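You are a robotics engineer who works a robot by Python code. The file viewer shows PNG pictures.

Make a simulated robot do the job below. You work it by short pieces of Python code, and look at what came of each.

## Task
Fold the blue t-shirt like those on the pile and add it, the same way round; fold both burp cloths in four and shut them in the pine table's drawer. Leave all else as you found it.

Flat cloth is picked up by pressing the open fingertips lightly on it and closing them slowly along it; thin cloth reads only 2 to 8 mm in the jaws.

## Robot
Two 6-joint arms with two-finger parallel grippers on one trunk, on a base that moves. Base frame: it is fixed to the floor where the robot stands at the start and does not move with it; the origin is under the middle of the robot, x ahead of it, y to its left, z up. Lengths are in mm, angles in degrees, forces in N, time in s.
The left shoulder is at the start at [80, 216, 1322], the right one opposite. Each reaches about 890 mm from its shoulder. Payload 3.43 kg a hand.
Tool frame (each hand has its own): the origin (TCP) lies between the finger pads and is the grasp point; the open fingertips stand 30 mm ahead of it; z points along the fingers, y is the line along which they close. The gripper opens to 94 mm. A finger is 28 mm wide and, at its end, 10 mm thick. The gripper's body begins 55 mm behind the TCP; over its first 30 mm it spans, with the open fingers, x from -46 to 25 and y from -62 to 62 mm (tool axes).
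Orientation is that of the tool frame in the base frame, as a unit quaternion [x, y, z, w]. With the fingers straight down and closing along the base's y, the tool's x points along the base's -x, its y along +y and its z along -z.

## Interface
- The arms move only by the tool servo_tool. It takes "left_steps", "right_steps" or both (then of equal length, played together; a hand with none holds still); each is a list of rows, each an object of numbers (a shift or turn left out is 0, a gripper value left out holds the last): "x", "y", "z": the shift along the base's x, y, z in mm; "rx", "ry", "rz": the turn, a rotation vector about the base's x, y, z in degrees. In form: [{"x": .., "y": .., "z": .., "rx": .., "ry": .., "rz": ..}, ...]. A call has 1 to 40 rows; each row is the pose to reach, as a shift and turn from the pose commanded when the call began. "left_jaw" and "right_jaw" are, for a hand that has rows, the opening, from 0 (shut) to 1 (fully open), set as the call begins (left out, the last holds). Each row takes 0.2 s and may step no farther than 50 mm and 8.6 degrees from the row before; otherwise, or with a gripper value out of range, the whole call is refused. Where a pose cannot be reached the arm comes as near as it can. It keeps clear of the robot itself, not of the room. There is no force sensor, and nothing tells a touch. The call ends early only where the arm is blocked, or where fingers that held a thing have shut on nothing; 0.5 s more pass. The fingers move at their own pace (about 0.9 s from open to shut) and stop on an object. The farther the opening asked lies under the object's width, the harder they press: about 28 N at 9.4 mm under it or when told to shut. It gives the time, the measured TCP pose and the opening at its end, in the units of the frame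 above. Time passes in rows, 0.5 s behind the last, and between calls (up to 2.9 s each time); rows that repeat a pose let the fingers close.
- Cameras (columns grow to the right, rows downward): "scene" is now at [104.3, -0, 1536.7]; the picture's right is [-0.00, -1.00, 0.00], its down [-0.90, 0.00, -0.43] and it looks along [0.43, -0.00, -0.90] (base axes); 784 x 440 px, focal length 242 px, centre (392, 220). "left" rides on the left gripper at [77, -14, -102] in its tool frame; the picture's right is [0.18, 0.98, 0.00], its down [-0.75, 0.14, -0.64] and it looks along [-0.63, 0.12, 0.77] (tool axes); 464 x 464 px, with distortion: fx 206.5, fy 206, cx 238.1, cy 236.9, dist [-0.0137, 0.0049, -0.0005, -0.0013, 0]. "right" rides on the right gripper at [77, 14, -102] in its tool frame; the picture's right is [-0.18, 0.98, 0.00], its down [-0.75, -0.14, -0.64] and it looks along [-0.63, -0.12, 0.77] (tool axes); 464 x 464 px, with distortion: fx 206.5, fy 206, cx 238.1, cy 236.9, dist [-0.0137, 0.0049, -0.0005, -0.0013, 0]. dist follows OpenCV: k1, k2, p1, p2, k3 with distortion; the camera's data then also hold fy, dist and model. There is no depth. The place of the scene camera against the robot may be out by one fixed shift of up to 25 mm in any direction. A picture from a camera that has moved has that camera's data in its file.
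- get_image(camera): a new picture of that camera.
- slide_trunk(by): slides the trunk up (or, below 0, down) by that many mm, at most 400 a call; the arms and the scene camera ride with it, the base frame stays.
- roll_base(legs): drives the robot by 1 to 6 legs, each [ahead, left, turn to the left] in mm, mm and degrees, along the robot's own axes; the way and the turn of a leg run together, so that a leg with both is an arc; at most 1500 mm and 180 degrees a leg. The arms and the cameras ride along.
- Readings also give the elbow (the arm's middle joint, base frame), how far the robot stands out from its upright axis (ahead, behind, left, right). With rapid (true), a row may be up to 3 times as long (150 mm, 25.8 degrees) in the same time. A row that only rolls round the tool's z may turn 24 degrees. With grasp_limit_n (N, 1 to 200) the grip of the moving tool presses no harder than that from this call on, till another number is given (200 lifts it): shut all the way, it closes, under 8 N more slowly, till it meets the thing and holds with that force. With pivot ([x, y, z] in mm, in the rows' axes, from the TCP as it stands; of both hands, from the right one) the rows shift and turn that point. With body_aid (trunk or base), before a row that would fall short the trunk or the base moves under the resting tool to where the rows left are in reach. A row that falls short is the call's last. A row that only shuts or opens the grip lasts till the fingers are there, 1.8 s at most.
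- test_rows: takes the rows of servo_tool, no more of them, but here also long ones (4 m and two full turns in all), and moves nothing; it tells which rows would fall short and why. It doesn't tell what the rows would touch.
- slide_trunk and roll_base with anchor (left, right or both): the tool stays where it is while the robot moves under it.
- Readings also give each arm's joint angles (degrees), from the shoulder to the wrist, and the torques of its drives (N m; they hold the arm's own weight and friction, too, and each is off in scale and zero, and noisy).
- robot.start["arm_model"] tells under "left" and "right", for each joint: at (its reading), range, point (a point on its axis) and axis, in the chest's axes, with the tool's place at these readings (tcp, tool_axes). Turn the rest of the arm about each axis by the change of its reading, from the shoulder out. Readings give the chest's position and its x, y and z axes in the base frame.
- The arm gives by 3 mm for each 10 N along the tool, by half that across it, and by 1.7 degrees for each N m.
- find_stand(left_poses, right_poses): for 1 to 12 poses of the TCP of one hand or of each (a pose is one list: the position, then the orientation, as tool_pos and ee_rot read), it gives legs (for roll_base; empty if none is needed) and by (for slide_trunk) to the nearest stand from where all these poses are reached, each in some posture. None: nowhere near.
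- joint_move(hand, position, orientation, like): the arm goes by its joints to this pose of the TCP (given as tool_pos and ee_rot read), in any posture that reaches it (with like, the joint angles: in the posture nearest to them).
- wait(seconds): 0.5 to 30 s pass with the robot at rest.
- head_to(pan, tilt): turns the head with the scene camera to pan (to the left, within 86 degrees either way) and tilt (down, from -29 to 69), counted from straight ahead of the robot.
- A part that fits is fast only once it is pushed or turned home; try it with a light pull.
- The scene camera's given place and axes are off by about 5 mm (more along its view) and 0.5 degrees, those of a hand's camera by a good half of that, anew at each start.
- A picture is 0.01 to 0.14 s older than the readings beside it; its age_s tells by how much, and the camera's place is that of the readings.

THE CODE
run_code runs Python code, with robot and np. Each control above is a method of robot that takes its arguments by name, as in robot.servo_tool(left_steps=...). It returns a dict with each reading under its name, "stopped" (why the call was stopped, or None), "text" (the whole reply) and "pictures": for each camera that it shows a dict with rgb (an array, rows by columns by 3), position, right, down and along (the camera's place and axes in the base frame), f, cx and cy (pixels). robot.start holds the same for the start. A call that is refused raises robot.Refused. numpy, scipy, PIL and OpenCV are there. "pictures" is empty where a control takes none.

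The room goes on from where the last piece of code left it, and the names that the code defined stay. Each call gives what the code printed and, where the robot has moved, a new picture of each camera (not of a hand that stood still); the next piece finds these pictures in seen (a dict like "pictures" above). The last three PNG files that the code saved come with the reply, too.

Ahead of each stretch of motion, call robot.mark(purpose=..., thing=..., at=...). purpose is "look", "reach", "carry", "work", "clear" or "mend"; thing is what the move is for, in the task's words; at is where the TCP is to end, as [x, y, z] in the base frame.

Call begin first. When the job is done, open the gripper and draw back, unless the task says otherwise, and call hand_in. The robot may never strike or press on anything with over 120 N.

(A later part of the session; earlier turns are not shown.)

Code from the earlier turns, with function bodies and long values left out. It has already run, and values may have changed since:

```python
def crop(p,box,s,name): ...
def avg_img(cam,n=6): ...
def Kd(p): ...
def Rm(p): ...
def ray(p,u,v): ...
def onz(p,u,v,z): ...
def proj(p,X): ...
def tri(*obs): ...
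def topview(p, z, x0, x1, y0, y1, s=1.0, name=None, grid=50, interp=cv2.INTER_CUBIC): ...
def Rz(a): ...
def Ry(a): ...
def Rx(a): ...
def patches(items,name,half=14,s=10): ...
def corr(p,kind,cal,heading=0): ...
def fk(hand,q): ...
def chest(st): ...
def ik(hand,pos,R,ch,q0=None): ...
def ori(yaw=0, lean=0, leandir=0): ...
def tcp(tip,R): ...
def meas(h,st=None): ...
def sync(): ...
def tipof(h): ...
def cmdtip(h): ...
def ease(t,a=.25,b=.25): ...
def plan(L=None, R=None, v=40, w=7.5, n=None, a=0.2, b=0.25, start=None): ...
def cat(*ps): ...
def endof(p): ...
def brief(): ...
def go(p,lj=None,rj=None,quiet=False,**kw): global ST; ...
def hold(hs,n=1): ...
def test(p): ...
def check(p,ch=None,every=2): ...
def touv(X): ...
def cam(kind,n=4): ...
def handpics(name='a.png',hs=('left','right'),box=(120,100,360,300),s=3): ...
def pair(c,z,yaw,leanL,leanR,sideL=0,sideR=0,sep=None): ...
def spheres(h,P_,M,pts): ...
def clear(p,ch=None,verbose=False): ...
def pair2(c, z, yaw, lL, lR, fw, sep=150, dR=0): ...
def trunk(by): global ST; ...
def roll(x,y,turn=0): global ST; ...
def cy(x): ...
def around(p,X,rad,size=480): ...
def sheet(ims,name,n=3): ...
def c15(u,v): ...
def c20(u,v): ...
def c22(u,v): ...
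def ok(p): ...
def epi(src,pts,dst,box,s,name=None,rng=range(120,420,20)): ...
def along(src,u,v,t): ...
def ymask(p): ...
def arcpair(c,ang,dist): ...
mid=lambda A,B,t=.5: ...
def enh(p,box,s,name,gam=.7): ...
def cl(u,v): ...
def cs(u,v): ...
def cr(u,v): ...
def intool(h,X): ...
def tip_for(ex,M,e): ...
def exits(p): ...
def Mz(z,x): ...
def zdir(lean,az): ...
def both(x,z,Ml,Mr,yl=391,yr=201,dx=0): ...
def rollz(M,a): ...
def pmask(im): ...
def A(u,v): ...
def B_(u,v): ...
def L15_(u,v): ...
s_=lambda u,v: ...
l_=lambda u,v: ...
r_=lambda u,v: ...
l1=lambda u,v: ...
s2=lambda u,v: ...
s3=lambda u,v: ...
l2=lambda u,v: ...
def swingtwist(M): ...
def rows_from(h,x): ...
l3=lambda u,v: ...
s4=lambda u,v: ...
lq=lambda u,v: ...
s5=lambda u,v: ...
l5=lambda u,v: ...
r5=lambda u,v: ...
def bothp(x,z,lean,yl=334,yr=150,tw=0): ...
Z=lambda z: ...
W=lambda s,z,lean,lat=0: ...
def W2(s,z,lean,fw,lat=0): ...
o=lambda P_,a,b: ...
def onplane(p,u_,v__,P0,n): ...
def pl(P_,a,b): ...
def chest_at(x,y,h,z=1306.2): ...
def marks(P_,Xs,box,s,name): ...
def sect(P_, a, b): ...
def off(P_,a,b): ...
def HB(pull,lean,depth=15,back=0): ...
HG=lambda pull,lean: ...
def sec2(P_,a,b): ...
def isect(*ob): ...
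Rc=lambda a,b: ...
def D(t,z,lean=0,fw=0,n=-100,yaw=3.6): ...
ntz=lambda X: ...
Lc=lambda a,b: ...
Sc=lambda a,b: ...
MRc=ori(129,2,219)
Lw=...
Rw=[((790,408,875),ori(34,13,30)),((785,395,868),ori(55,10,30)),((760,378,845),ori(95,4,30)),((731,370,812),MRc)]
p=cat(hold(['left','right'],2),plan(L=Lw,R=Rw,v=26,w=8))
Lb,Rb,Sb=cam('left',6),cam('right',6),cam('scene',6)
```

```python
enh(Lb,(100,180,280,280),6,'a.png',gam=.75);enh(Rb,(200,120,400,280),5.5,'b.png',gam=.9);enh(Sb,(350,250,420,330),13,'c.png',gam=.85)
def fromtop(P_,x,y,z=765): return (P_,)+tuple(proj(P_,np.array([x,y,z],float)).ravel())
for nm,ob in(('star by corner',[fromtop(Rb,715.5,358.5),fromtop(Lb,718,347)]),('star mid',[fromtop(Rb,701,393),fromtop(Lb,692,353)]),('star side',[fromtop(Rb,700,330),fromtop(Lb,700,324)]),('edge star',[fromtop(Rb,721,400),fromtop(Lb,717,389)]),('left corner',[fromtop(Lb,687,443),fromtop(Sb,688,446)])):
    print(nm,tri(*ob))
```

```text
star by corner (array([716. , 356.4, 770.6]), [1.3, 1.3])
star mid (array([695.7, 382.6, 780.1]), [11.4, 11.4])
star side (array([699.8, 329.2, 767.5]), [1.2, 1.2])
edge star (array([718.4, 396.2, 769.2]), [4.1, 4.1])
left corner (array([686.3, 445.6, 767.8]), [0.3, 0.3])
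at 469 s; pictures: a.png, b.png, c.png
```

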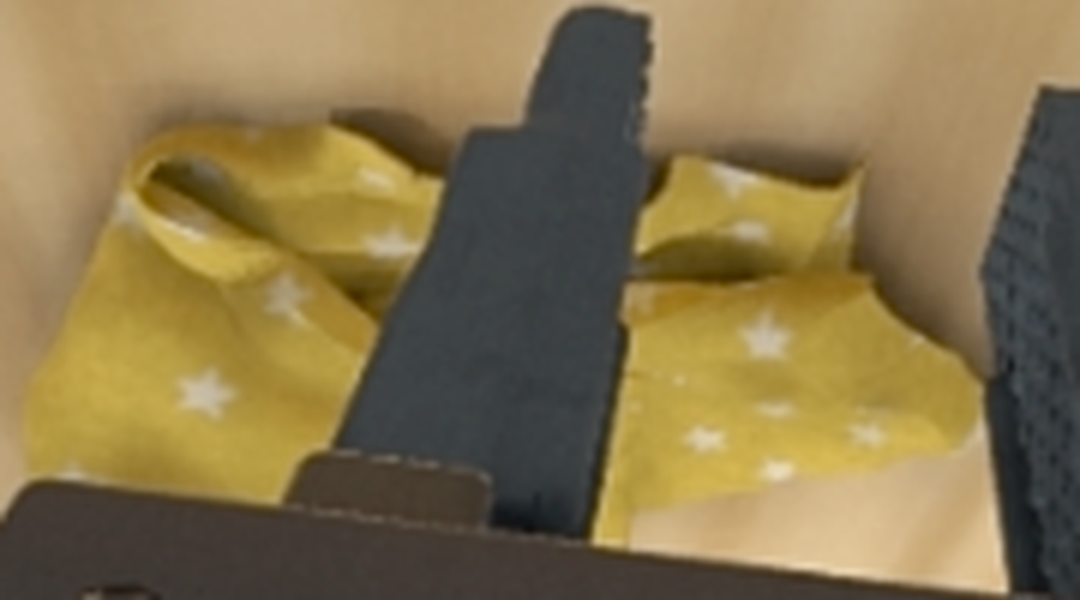

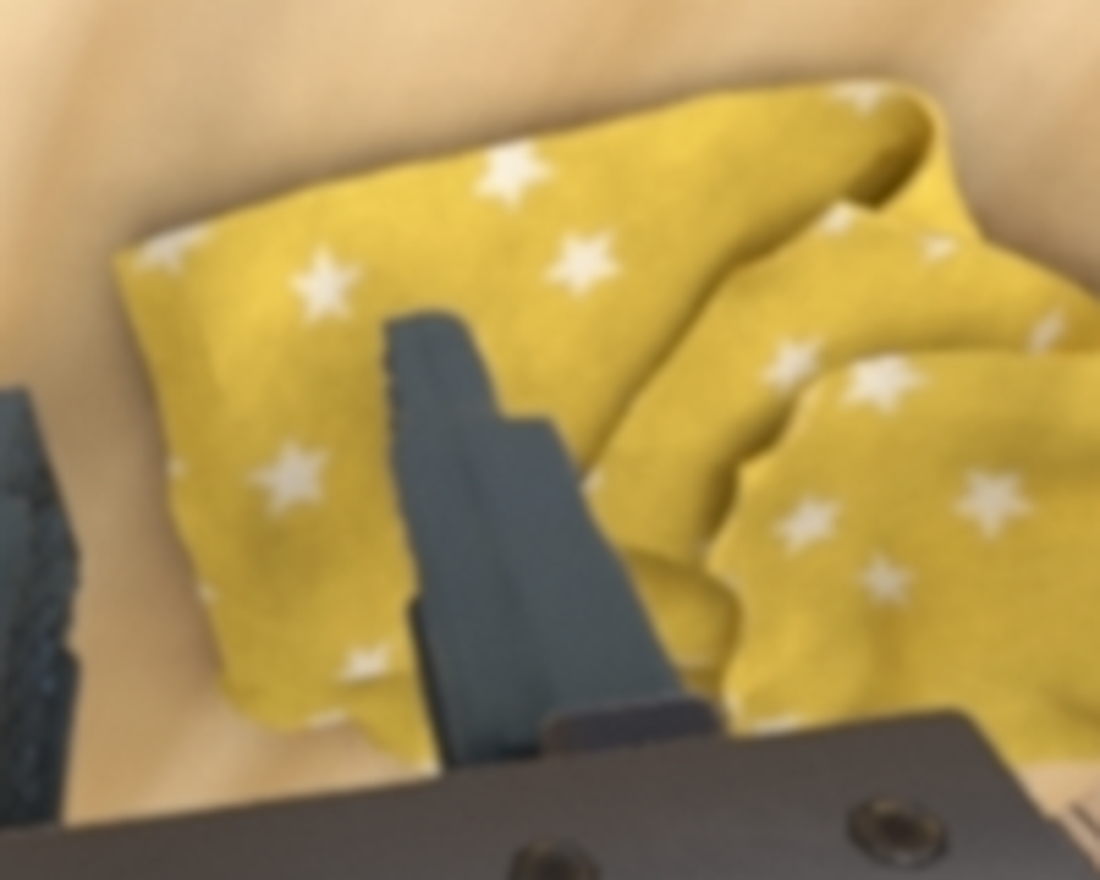

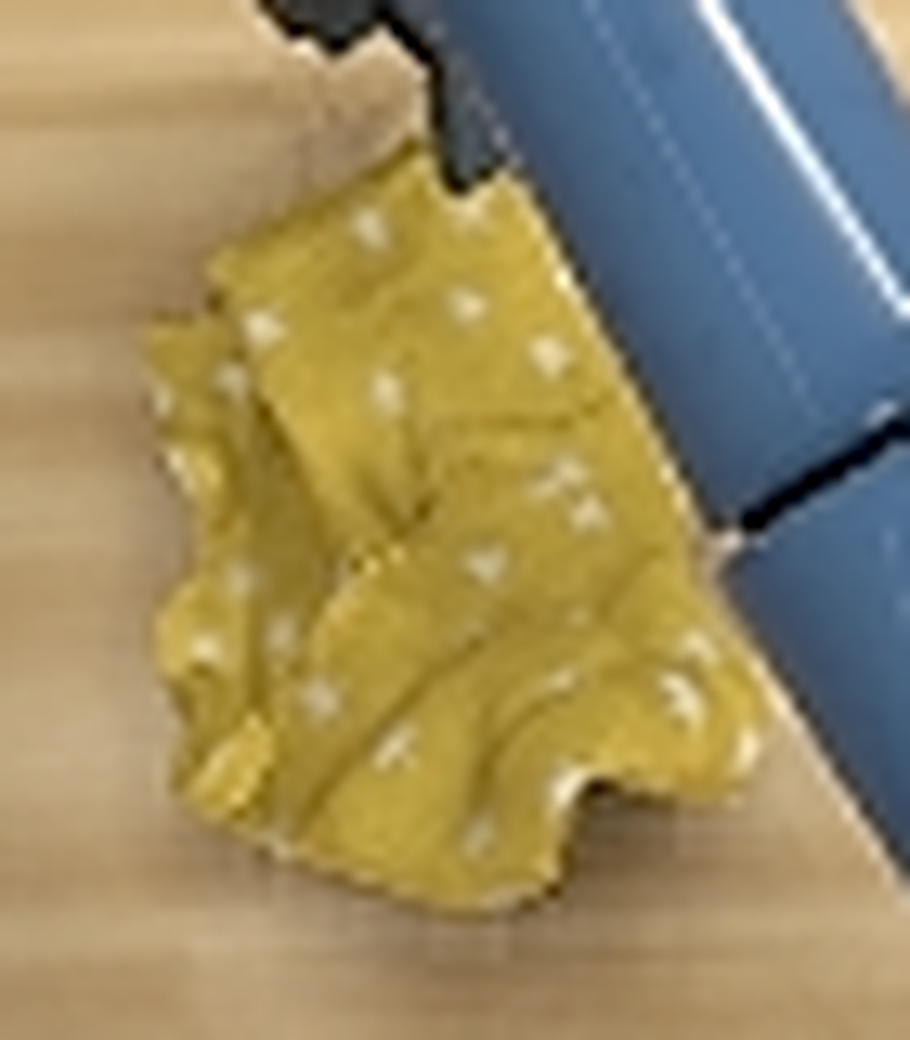

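```python
MRc=ori(131,2.3,221);PR=np.array([728.5,371.5,760.0])
p=plan(R=[(PR+Z(20),MRc),(PR,MRc)],v=12,a=.2,b=.45)
clear(p);assert ok(p)
robot.mark(purpose='reach',thing='corner of the yellow burp cloth',at=[float(x) for x in tcp(PR,MRc)])
go(p)
R=cam('right');L=cam('left');enh(R,(140,100,380,280),4,'b.png',gam=.9);enh(L,(160,170,300,290),6,'a.png',gam=.75)
```

```text
arm gap [66, 68, 68, 69, 70, 70, 70]
over table [124, 114, 102, 91, 83, 77, 76]
t 471.2 stopped None chest [212.8, 336.2, 1306.3]
  left tip [658.8 509.5 828.3] cmd [660. 510. 828.] w 43.7 q [7.9, -1.9, 0.0, 119.3, 13.9, -111.4, -82.1] tq [0.66, 7.51, 0.16, 5.25, 0.18, 0.08, -0.03] elbow [336.0, 546.0, 943.0]
  right tip [727.9 371.  761.1] cmd [728.5 371.5 760. ] w 41.0 q [-34.6, 29.7, 0.0, 64.5, -0.4, -96.5, -101.5] tq [-0.03, 17.31, -0.04, 5.98, -0.09, 0.09, -0.01] elbow [458.0, 219.0, 1010.0]
at 471 s; pictures: scene, right, b.png, a.png
```

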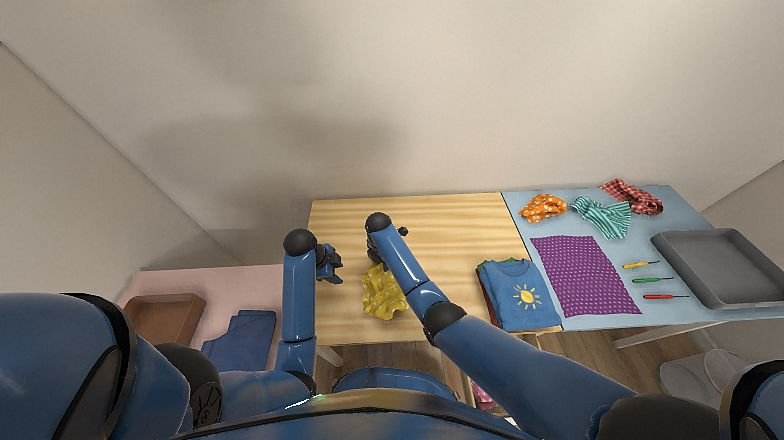

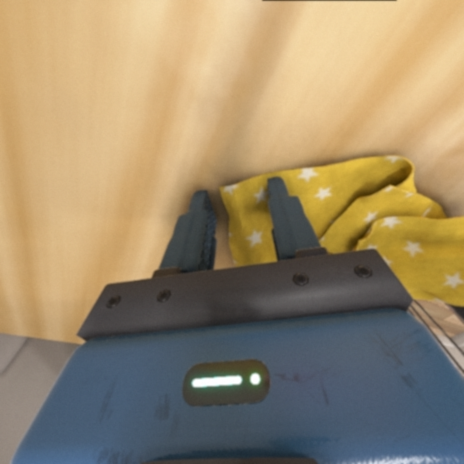

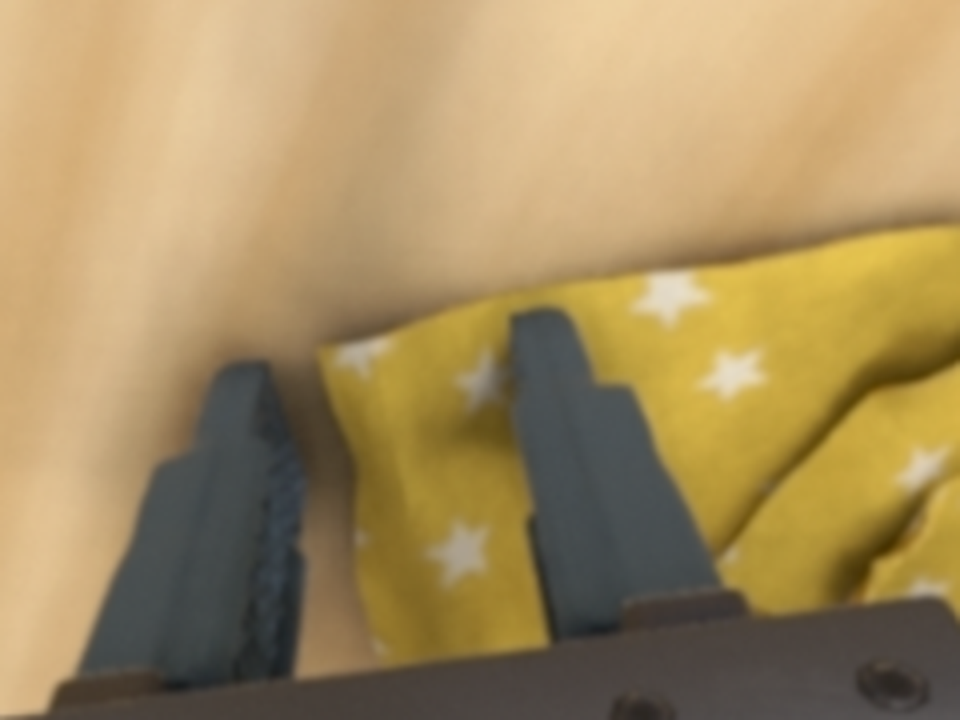

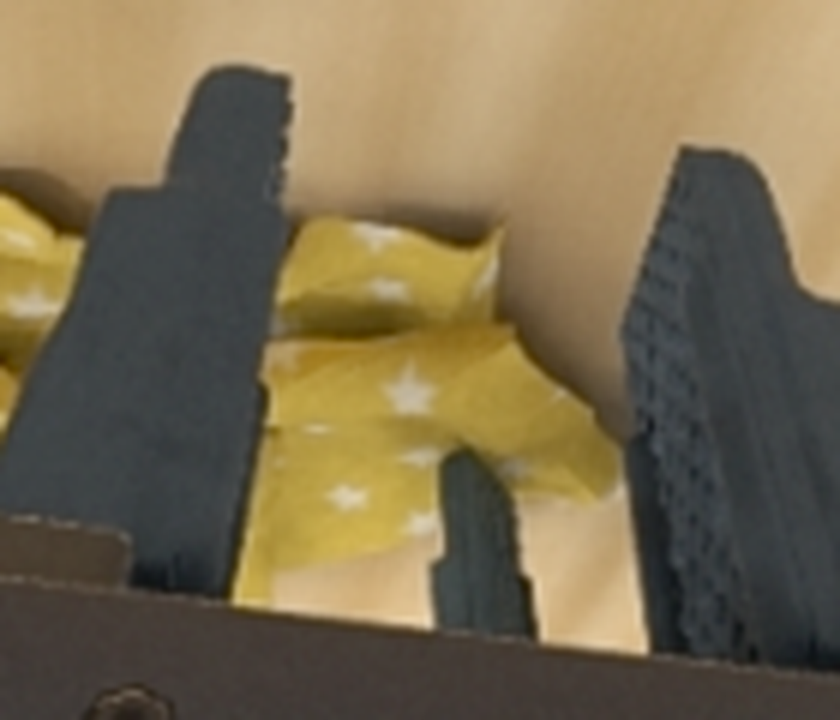

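```python
PR=np.array([728.5,371.5,759.6]);Mx=ori(131,3,221)
go({'right':[(tcp(PR,Mx),Mx)]*6},rj=0,grasp_limit_n=25)
R=cam('right');L=cam('left');enh(R,(140,100,380,280),4,'b.png',gam=.9);enh(L,(160,170,300,290),6,'a.png',gam=.75)
```

```text
t 472.6 stopped None chest [212.6, 336.3, 1306.2]
  left tip [658.6 509.6 828.3] cmd [660. 510. 828.] w 43.7 q [7.9, -1.9, 0.0, 119.3, 13.9, -111.4, -82.1] tq [0.8, 7.63, 0.19, 5.48, 0.24, 0.04, 0.0] elbow [336.0, 546.0, 943.0]
  right tip [728.2 371.2 761.8] cmd [728.5 371.5 759.6] w 2.7 q [-34.6, 30.2, 0.0, 63.8, -0.6, -96.8, -101.5] tq [-0.49, 15.96, 0.1, 5.85, -0.05, 0.3, 0.05] elbow [460.0, 221.0, 1012.0]
at 473 s; pictures: scene, right, b.png, a.png
```

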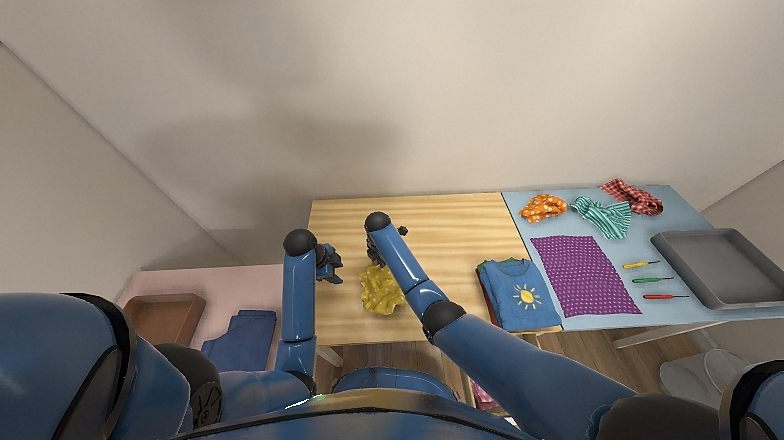

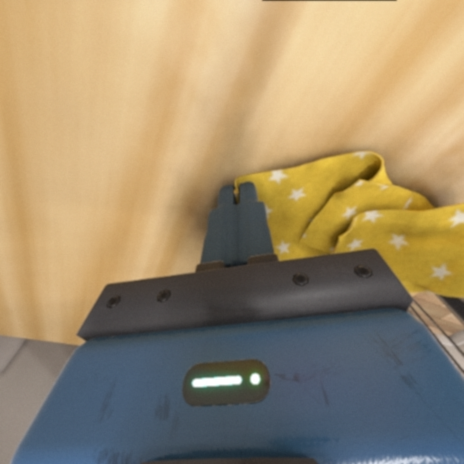

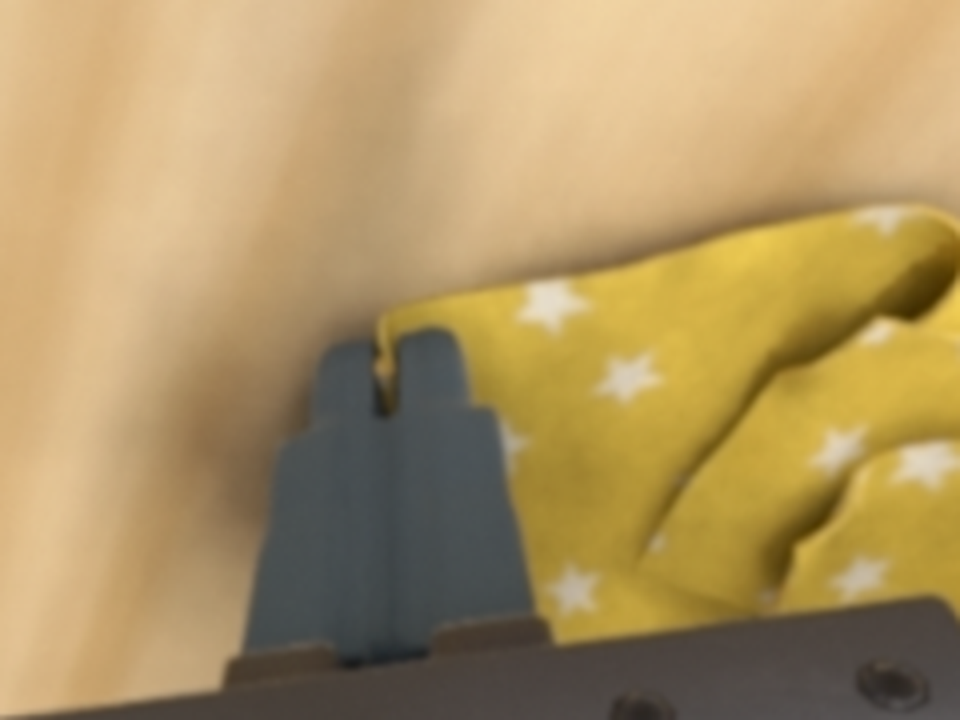

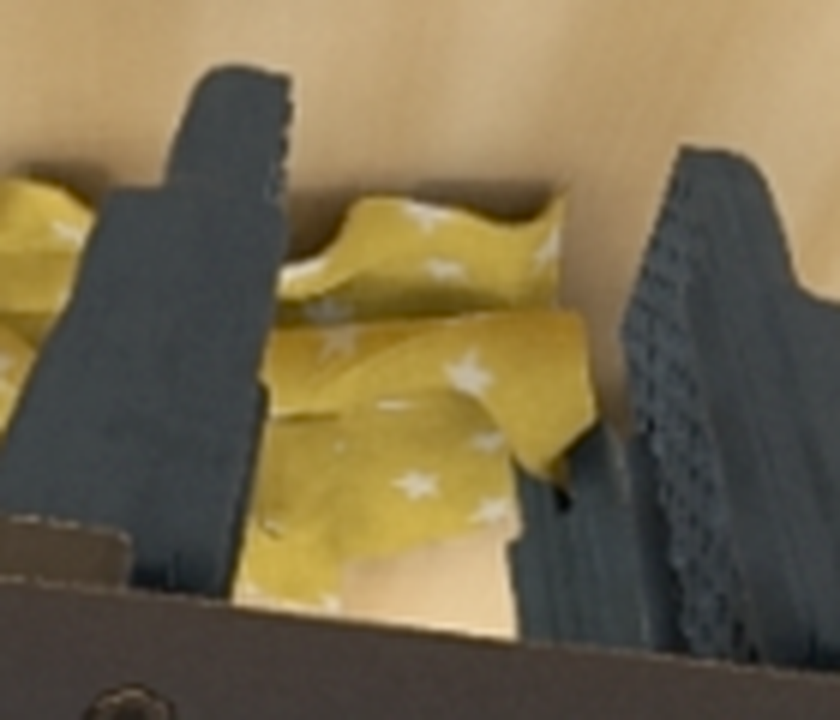

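```python
Rw=[((738,350,772),ori(125,5,190)),((748,290,776),ori(110,10,130))]
Lw=[((668,490,822),ori(-85,11,-65)),((686,446,806),ori(-86,2,184))]
p=plan(L=Lw,R=Rw,v=15,w=4)
print(len(p['left']));clear(p);assert ok(p)
robot.mark(purpose='reach',thing='second corner of the yellow burp cloth',at=[686,444,790])
go(p)
Lb,Rb,Sb=cam('left',6),cam('right',6),cam('scene',6)
topview(Lb,765,580,780,300,500,s=4.6,name='a.png',grid=20);topview(Sb,765,500,820,240,520,s=3,name='b.png');enh(Lb,(100,100,340,280),4,'c.png',gam=.75)
```

```text
8
arm gap [69, 68, 68, 70, 72, 76, 78, 79]
over table [77, 83, 86, 87, 88, 89, 88, 88]
t 474.6 stopped None chest [213.2, 336.4, 1306.2]
  left tip [685.3 445.1 806.3] cmd [686. 446. 806.] w 43.7 q [-9.5, 8.0, 0.0, 104.8, 0.9, -114.5, -71.1] tq [1.0, 10.52, 0.26, 6.28, 0.07, -0.09, -0.04] elbow [395.0, 523.0, 953.0]
  right tip [747.4 289.6 776.4] cmd [748. 290. 776.] w 2.7 q [-21.0, 27.5, 0.0, 70.3, 9.2, -101.8, -92.5] tq [0.08, 17.89, 0.17, 6.52, 0.05, -0.04, -0.03] elbow [466.0, 170.0, 1002.0]
at 475 s; pictures: scene, right, left, a.png, b.png, c.png
```

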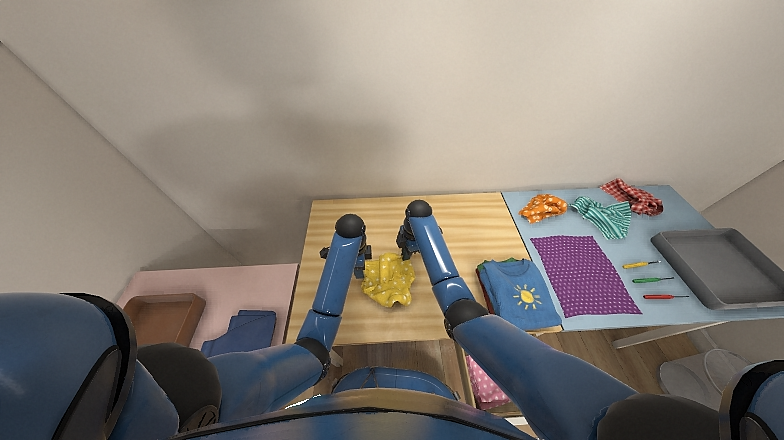

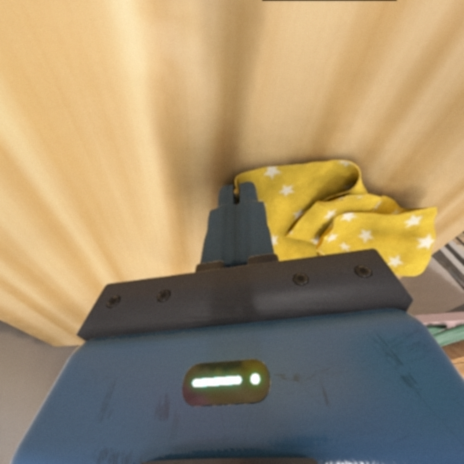

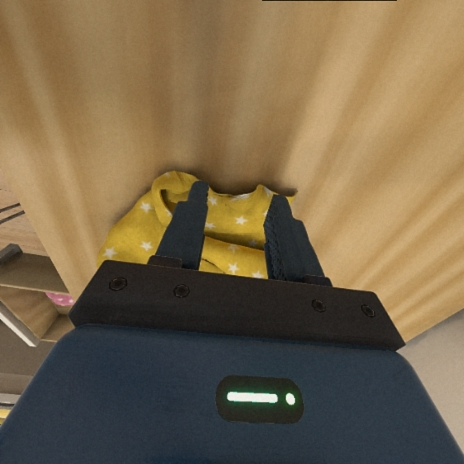

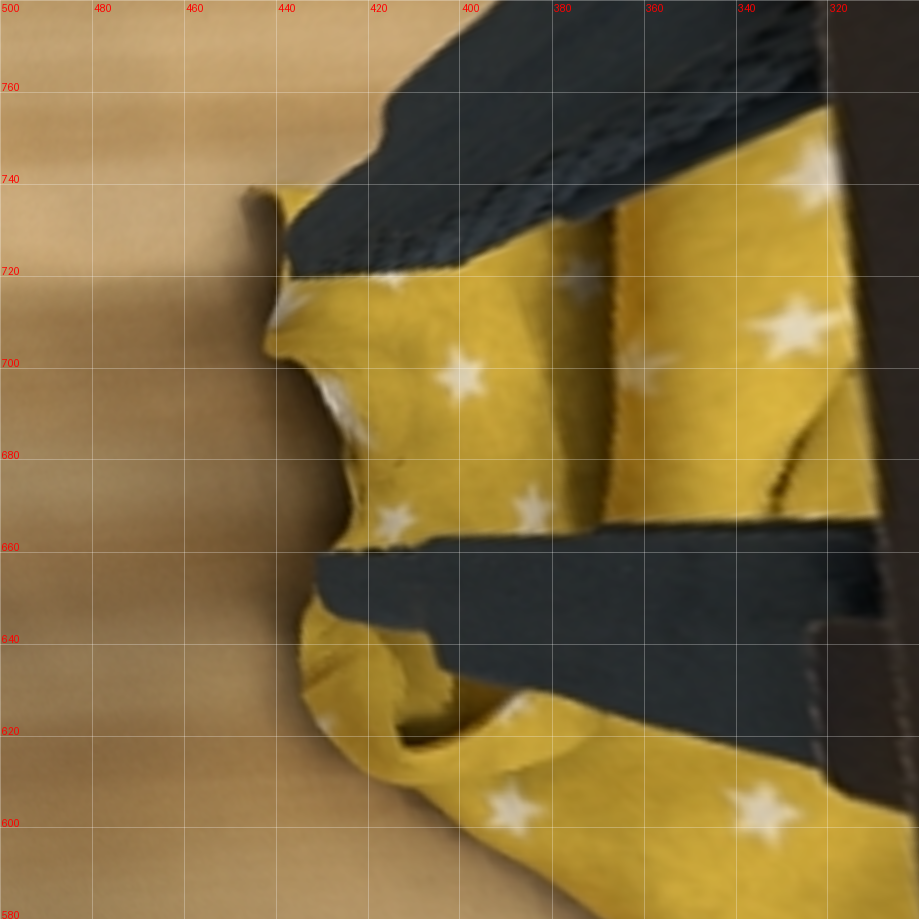

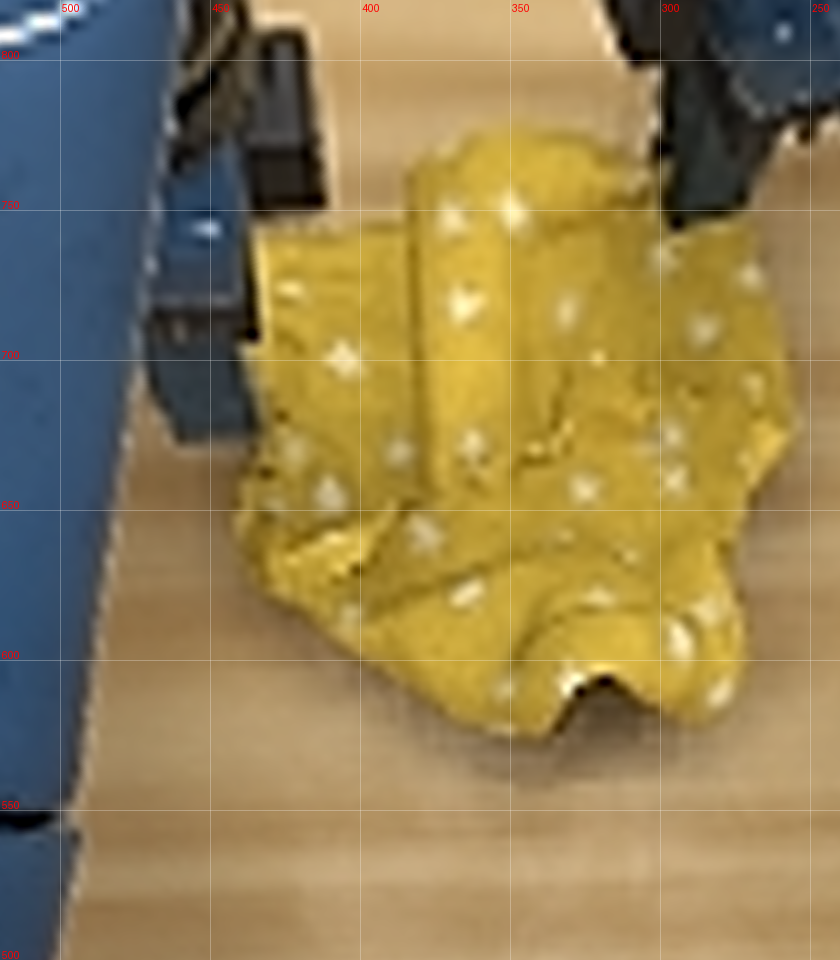

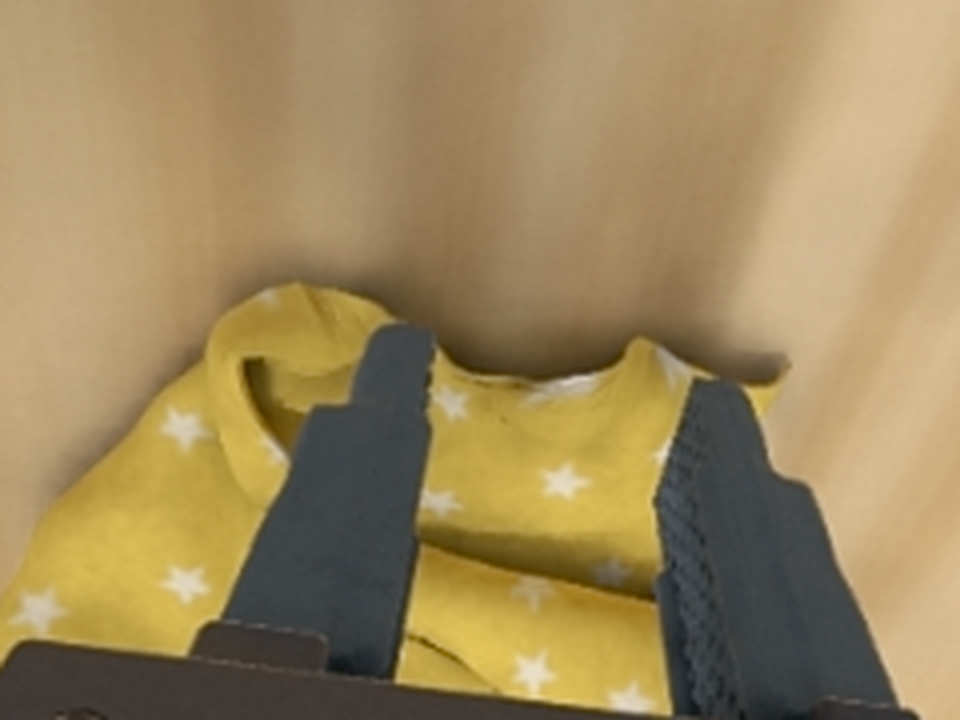

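```python
MLc=ori(-87,2.3,183);PL=np.array([725.5,429,760.0])
p=plan(L=[(PL+[-4,2,27],MLc),(PL+Z(12),MLc),(PL,MLc)],v=13,a=.2,b=.4)
clear(p);assert ok(p)
go(p,lj=42)
L=cam('left');enh(L,(140,100,380,280),4,'a.png',gam=.75);topview(L,763,660,780,360,480,s=7,name='b.png',grid=20)
```

```text
arm gap [76, 66, 57, 51, 47, 47, 48, 49]
over table [88, 88, 88, 88, 88, 84, 78, 76]
t 476.5 stopped None chest [213.1, 336.2, 1306.3]
  left tip [724.9 428.4 761.1] cmd [725.5 429.  760. ] w 43.7 q [-10.3, 13.3, 0.0, 89.4, 0.9, -104.6, -71.4] tq [-0.06, 11.89, 0.23, 5.45, -0.06, 0.17, 0.12] elbow [426.0, 513.0, 962.0]
  right tip [747.4 289.4 776.3] cmd [748. 290. 776.] w 2.7 q [-21.0, 27.5, 0.0, 70.2, 9.2, -101.7, -92.6] tq [-0.13, 17.63, 0.02, 6.69, 0.13, -0.09, 0.06] elbow [467.0, 170.0, 1002.0]
at 477 s; pictures: scene, left, a.png, b.png
```

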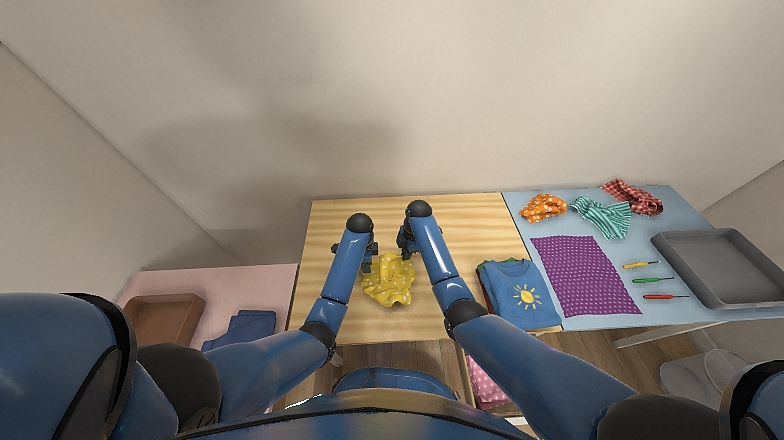

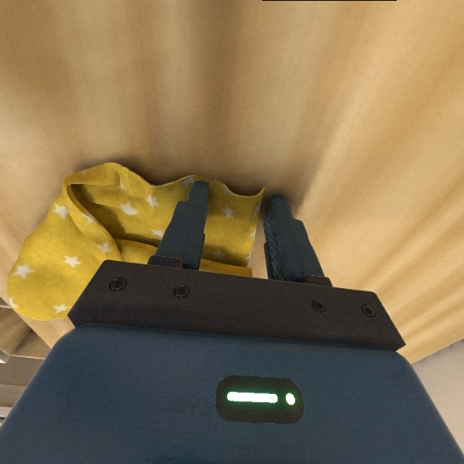

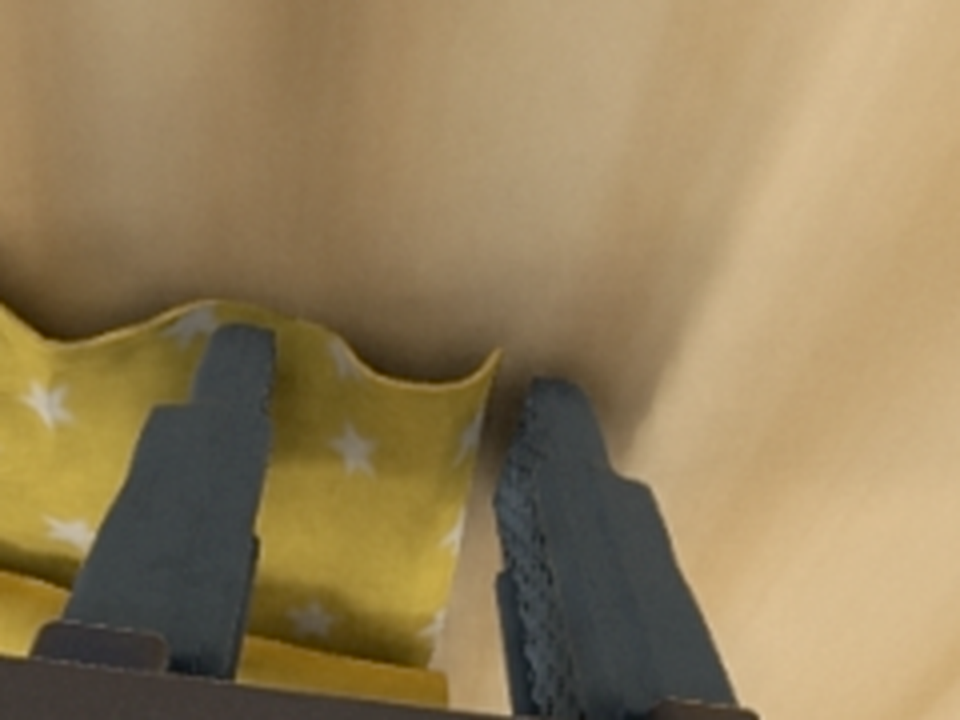

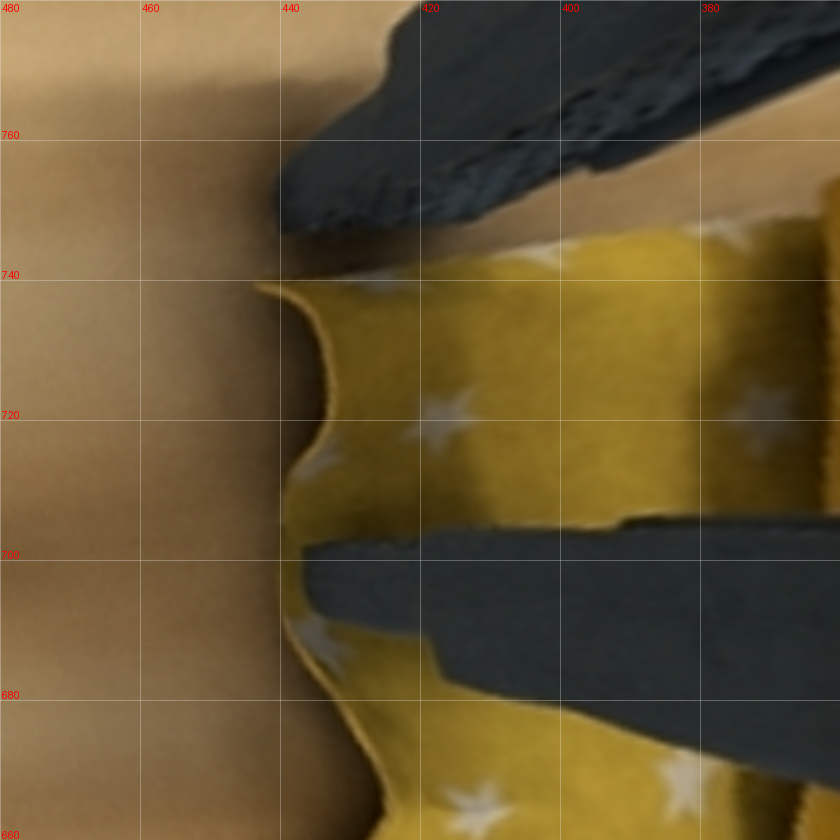

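```python
PL=np.array([725.5,429,759.6]);Mx=ori(-87,3,183)
go({'left':[(tcp(PL,Mx),Mx)]*6},lj=0,grasp_limit_n=25)
L=cam('left');enh(L,(140,100,380,280),4,'a.png',gam=.75)
```

```text
t 477.9 stopped None chest [212.9, 336.2, 1306.2]
  left tip [724.9 428.4 761.2] cmd [725.5 429.  759.6] w 2.7 q [-10.3, 13.8, 0.0, 88.8, 0.8, -105.2, -71.7] tq [0.35, 11.08, 0.66, 4.71, -0.04, -0.07, 0.0] elbow [429.0, 512.0, 963.0]
  right tip [747.3 289.3 776.3] cmd [748. 290. 776.] w 2.7 q [-21.0, 27.5, 0.0, 70.2, 9.1, -101.7, -92.6] tq [-0.11, 17.57, -0.01, 7.07, 0.17, -0.14, 0.06] elbow [467.0, 170.0, 1002.0]
at 478 s; pictures: scene, left, a.png
```

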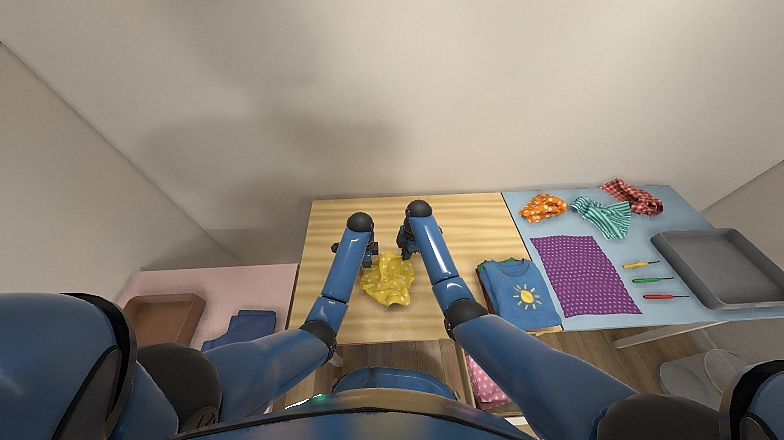

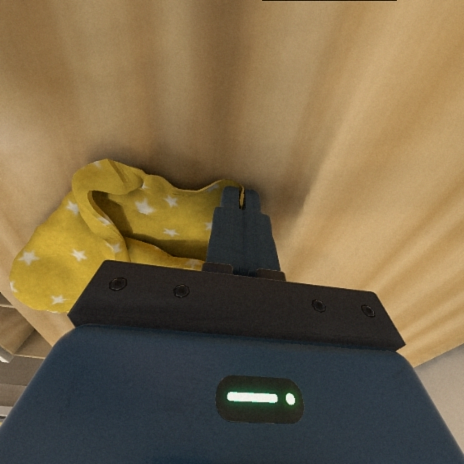

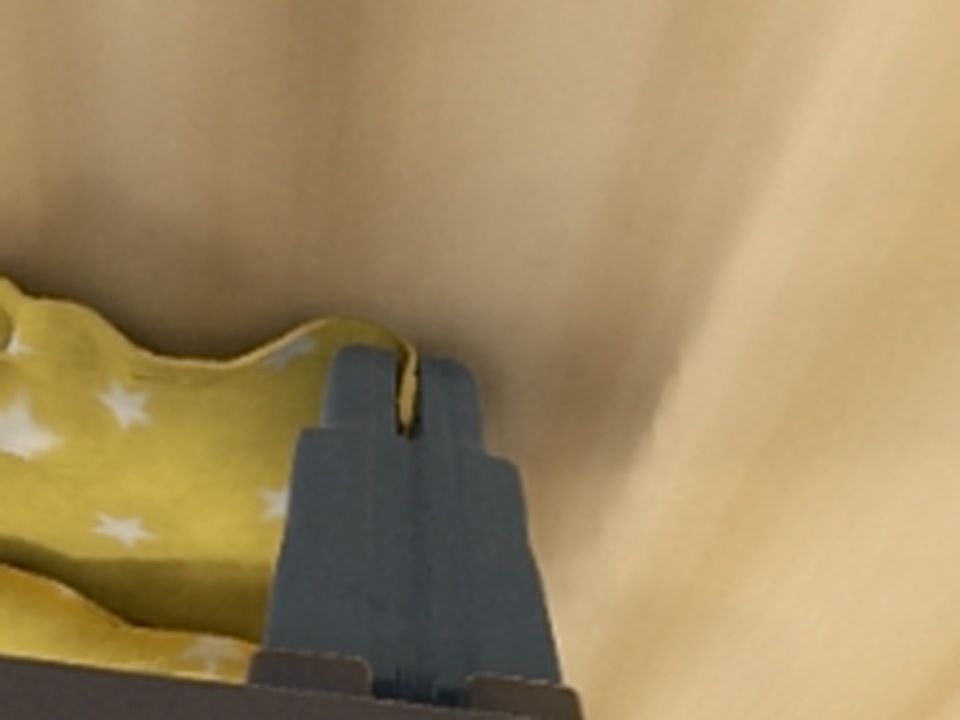

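```python
YL,YR=462,257
def BP(x,z,lean,sp=205,yc=360,yaw=0):
    return (np.array([x,yc+sp/2,z],float),ori(-90+yaw,lean,0)),(np.array([x,yc-sp/2,z],float),ori(90+yaw,lean,0))
WW=[(((730,440,800),ori(-88,4,0)),((745,280,805),ori(100,6,60))),BP(742,870,17,190),BP(755,970,36,200),BP(770,1072,51,203)]
p=plan(L=[w[0] for w in WW],R=[w[1] for w in WW],v=26,w=5,a=.25,b=.35)
print(len(p['left']));clear(p);check(p,every=6);print(ok(p))
```

```text
21
arm gap [49, 51, 54, 58, 65, 72, 78, 83, 85, 89, 91, 94, 95, 96, 97, 98, 98, 98, 98, 98, 99]
over table [76, 80, 87, 97, 108, 121, 136, 152, 154, 156, 159, 162, 164, 168, 172, 175, 178, 180, 182, 183, 183]
left 0 [727. 429. 791.] q [ -10.   14.    0.   88.    1. -105.  -72.] err 0.0 elbow [430. 512. 964.]
left 6 [730. 447. 857.] q [  -9.    9.    0.  106.   -2. -106.  -76.] err 0.0 elbow [403. 521. 955.]
left 12 [737. 460. 990.] q [ -10.    6.    0.  131.   -9. -103.  -79.] err 0.0 elbow [384. 524. 950.]
left 18 [ 746.  461. 1085.] q [ -12.   11.    0.  140.  -13. -102.  -82.] err 0.0 elbow [410. 515. 957.]
left 20 [ 747.  462. 1091.] q [ -12.   11.    0.  141.  -13. -102.  -82.] err 0.0 elbow [412. 514. 958.]
right 0 [751. 286. 806.] q [ -21.   27.    0.   70.    9. -101.  -92.] err 0.0 elbow [ 466.  170. 1002.]
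right 6 [739. 271. 858.] q [ -23.   18.    0.   94.    0. -103.  -77.] err 0.0 elbow [415. 162. 974.]
right 12 [737. 260. 990.] q [ -28.   14.    0.  121.  -13. -101.  -74.] err 0.0 elbow [385. 162. 963.]
right 18 [ 746.  259. 1085.] q [-29.  17.   0. 130. -19. -99. -77.] err 0.0 elbow [403. 173. 971.]
right 20 [ 747.  258. 1091.] q [-30.  17.   0. 130. -19. -99. -77.] err 0.0 elbow [404. 174. 972.]
True
at 478 s; pictures: scene
```

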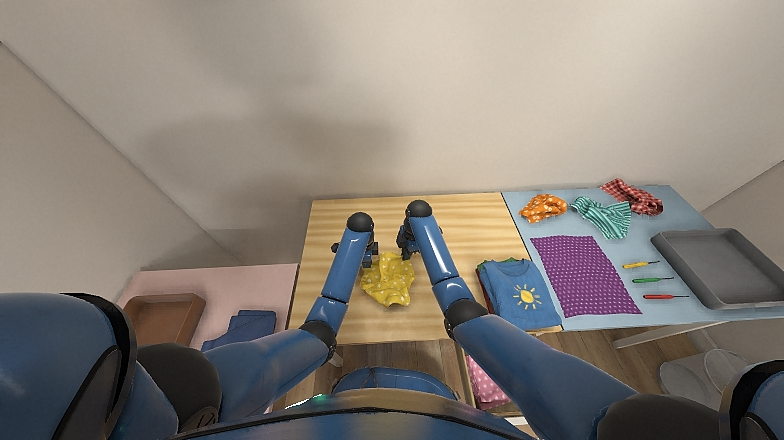

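```python
WW[-1]=BP(760,1056,47,203);WW[-2]=BP(752,965,33,200)
p=plan(L=[w[0] for w in WW],R=[w[1] for w in WW],v=26,w=5,a=.25,b=.35);assert ok(p)
robot.mark(purpose='work',thing='yellow burp cloth: spread it between both hands',at=[740,360,1076])
go(p)
Lb,Rb,Sb=cam('left',4),cam('right',4),cam('scene',4)
enh(Sb,(320,150,470,310),6,'a.png',gam=.8)
```

```text
t 482.2 stopped None chest [213.3, 336.2, 1306.2]
  left tip [ 759.1  461.1 1056.4] cmd [ 760.   461.5 1056. ] w 2.3 q [-11.9, 10.4, 0.0, 140.7, -12.7, -104.9, -81.7] tq [0.69, 9.31, 0.65, 4.55, -0.21, 1.0, 0.05] elbow [409.0, 515.0, 957.0]
  right tip [ 759.5  258.3 1056.1] cmd [ 760.   258.5 1056. ] w 2.3 q [-29.4, 17.0, 0.0, 130.1, -17.9, -102.4, -76.7] tq [-0.39, 12.47, 0.08, 5.49, -0.3, 0.92, 0.0] elbow [403.0, 173.0, 971.0]
at 483 s; pictures: scene, right, left, a.png
```

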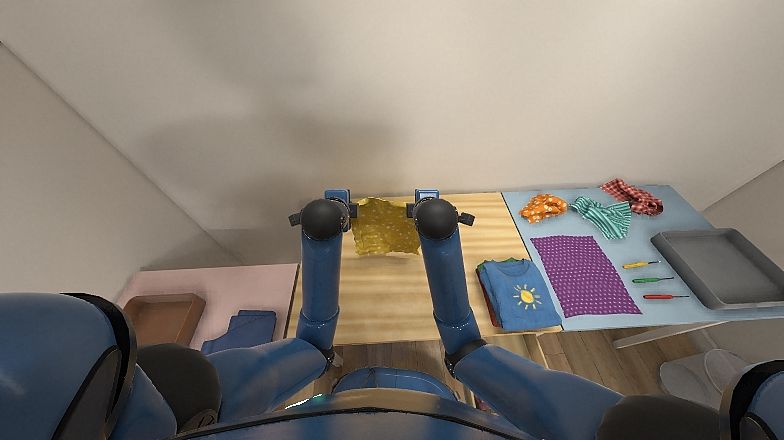

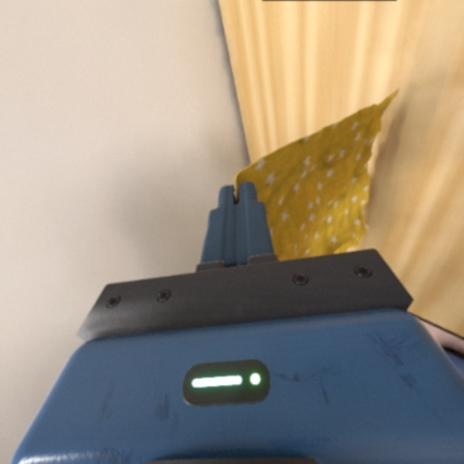

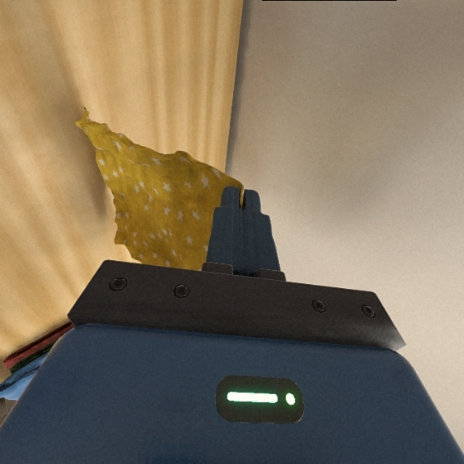

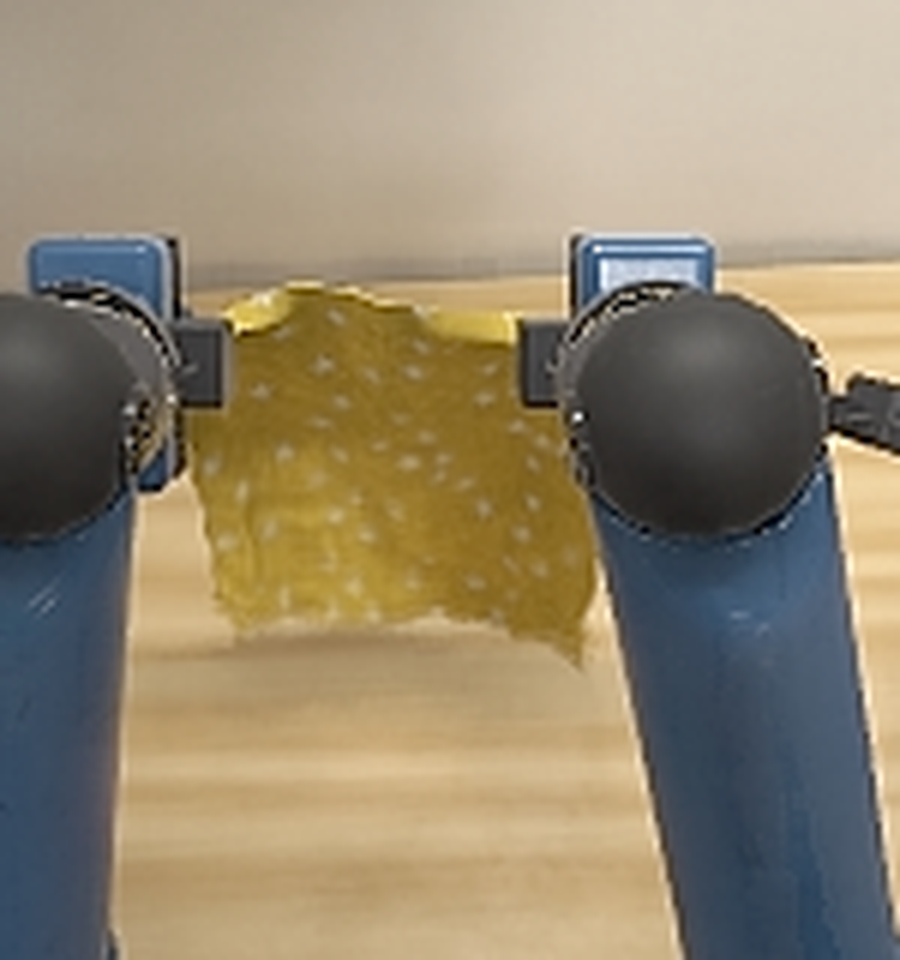

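```python
Lb,Rb,Sb=cam('left',6),cam('right',6),cam('scene',6)
enh(Lb,(60,90,260,280),5,'a.png',gam=.7);enh(Rb,(220,70,420,270),5,'b.png',gam=.8);enh(Sb,(340,185,430,275),11,'c.png',gam=.8)
print('right corner',tri((Rb,398,90),(Sb,416.3,260.5)))
print('left corner',tri((Lb,78,123),(Sb,359.5,256)),tri((Lb,87,111),(Sb,356,250)))
```

```text
right corner (array([757.7, 246.9, 745.7]), [5.1, 5.1])
left corner (array([732.6, 446.8, 816.6]), [1.0, 1.0]) (array([744.3, 460.7, 831. ]), [2.8, 2.8])
at 486 s; pictures: a.png, b.png, c.png
```

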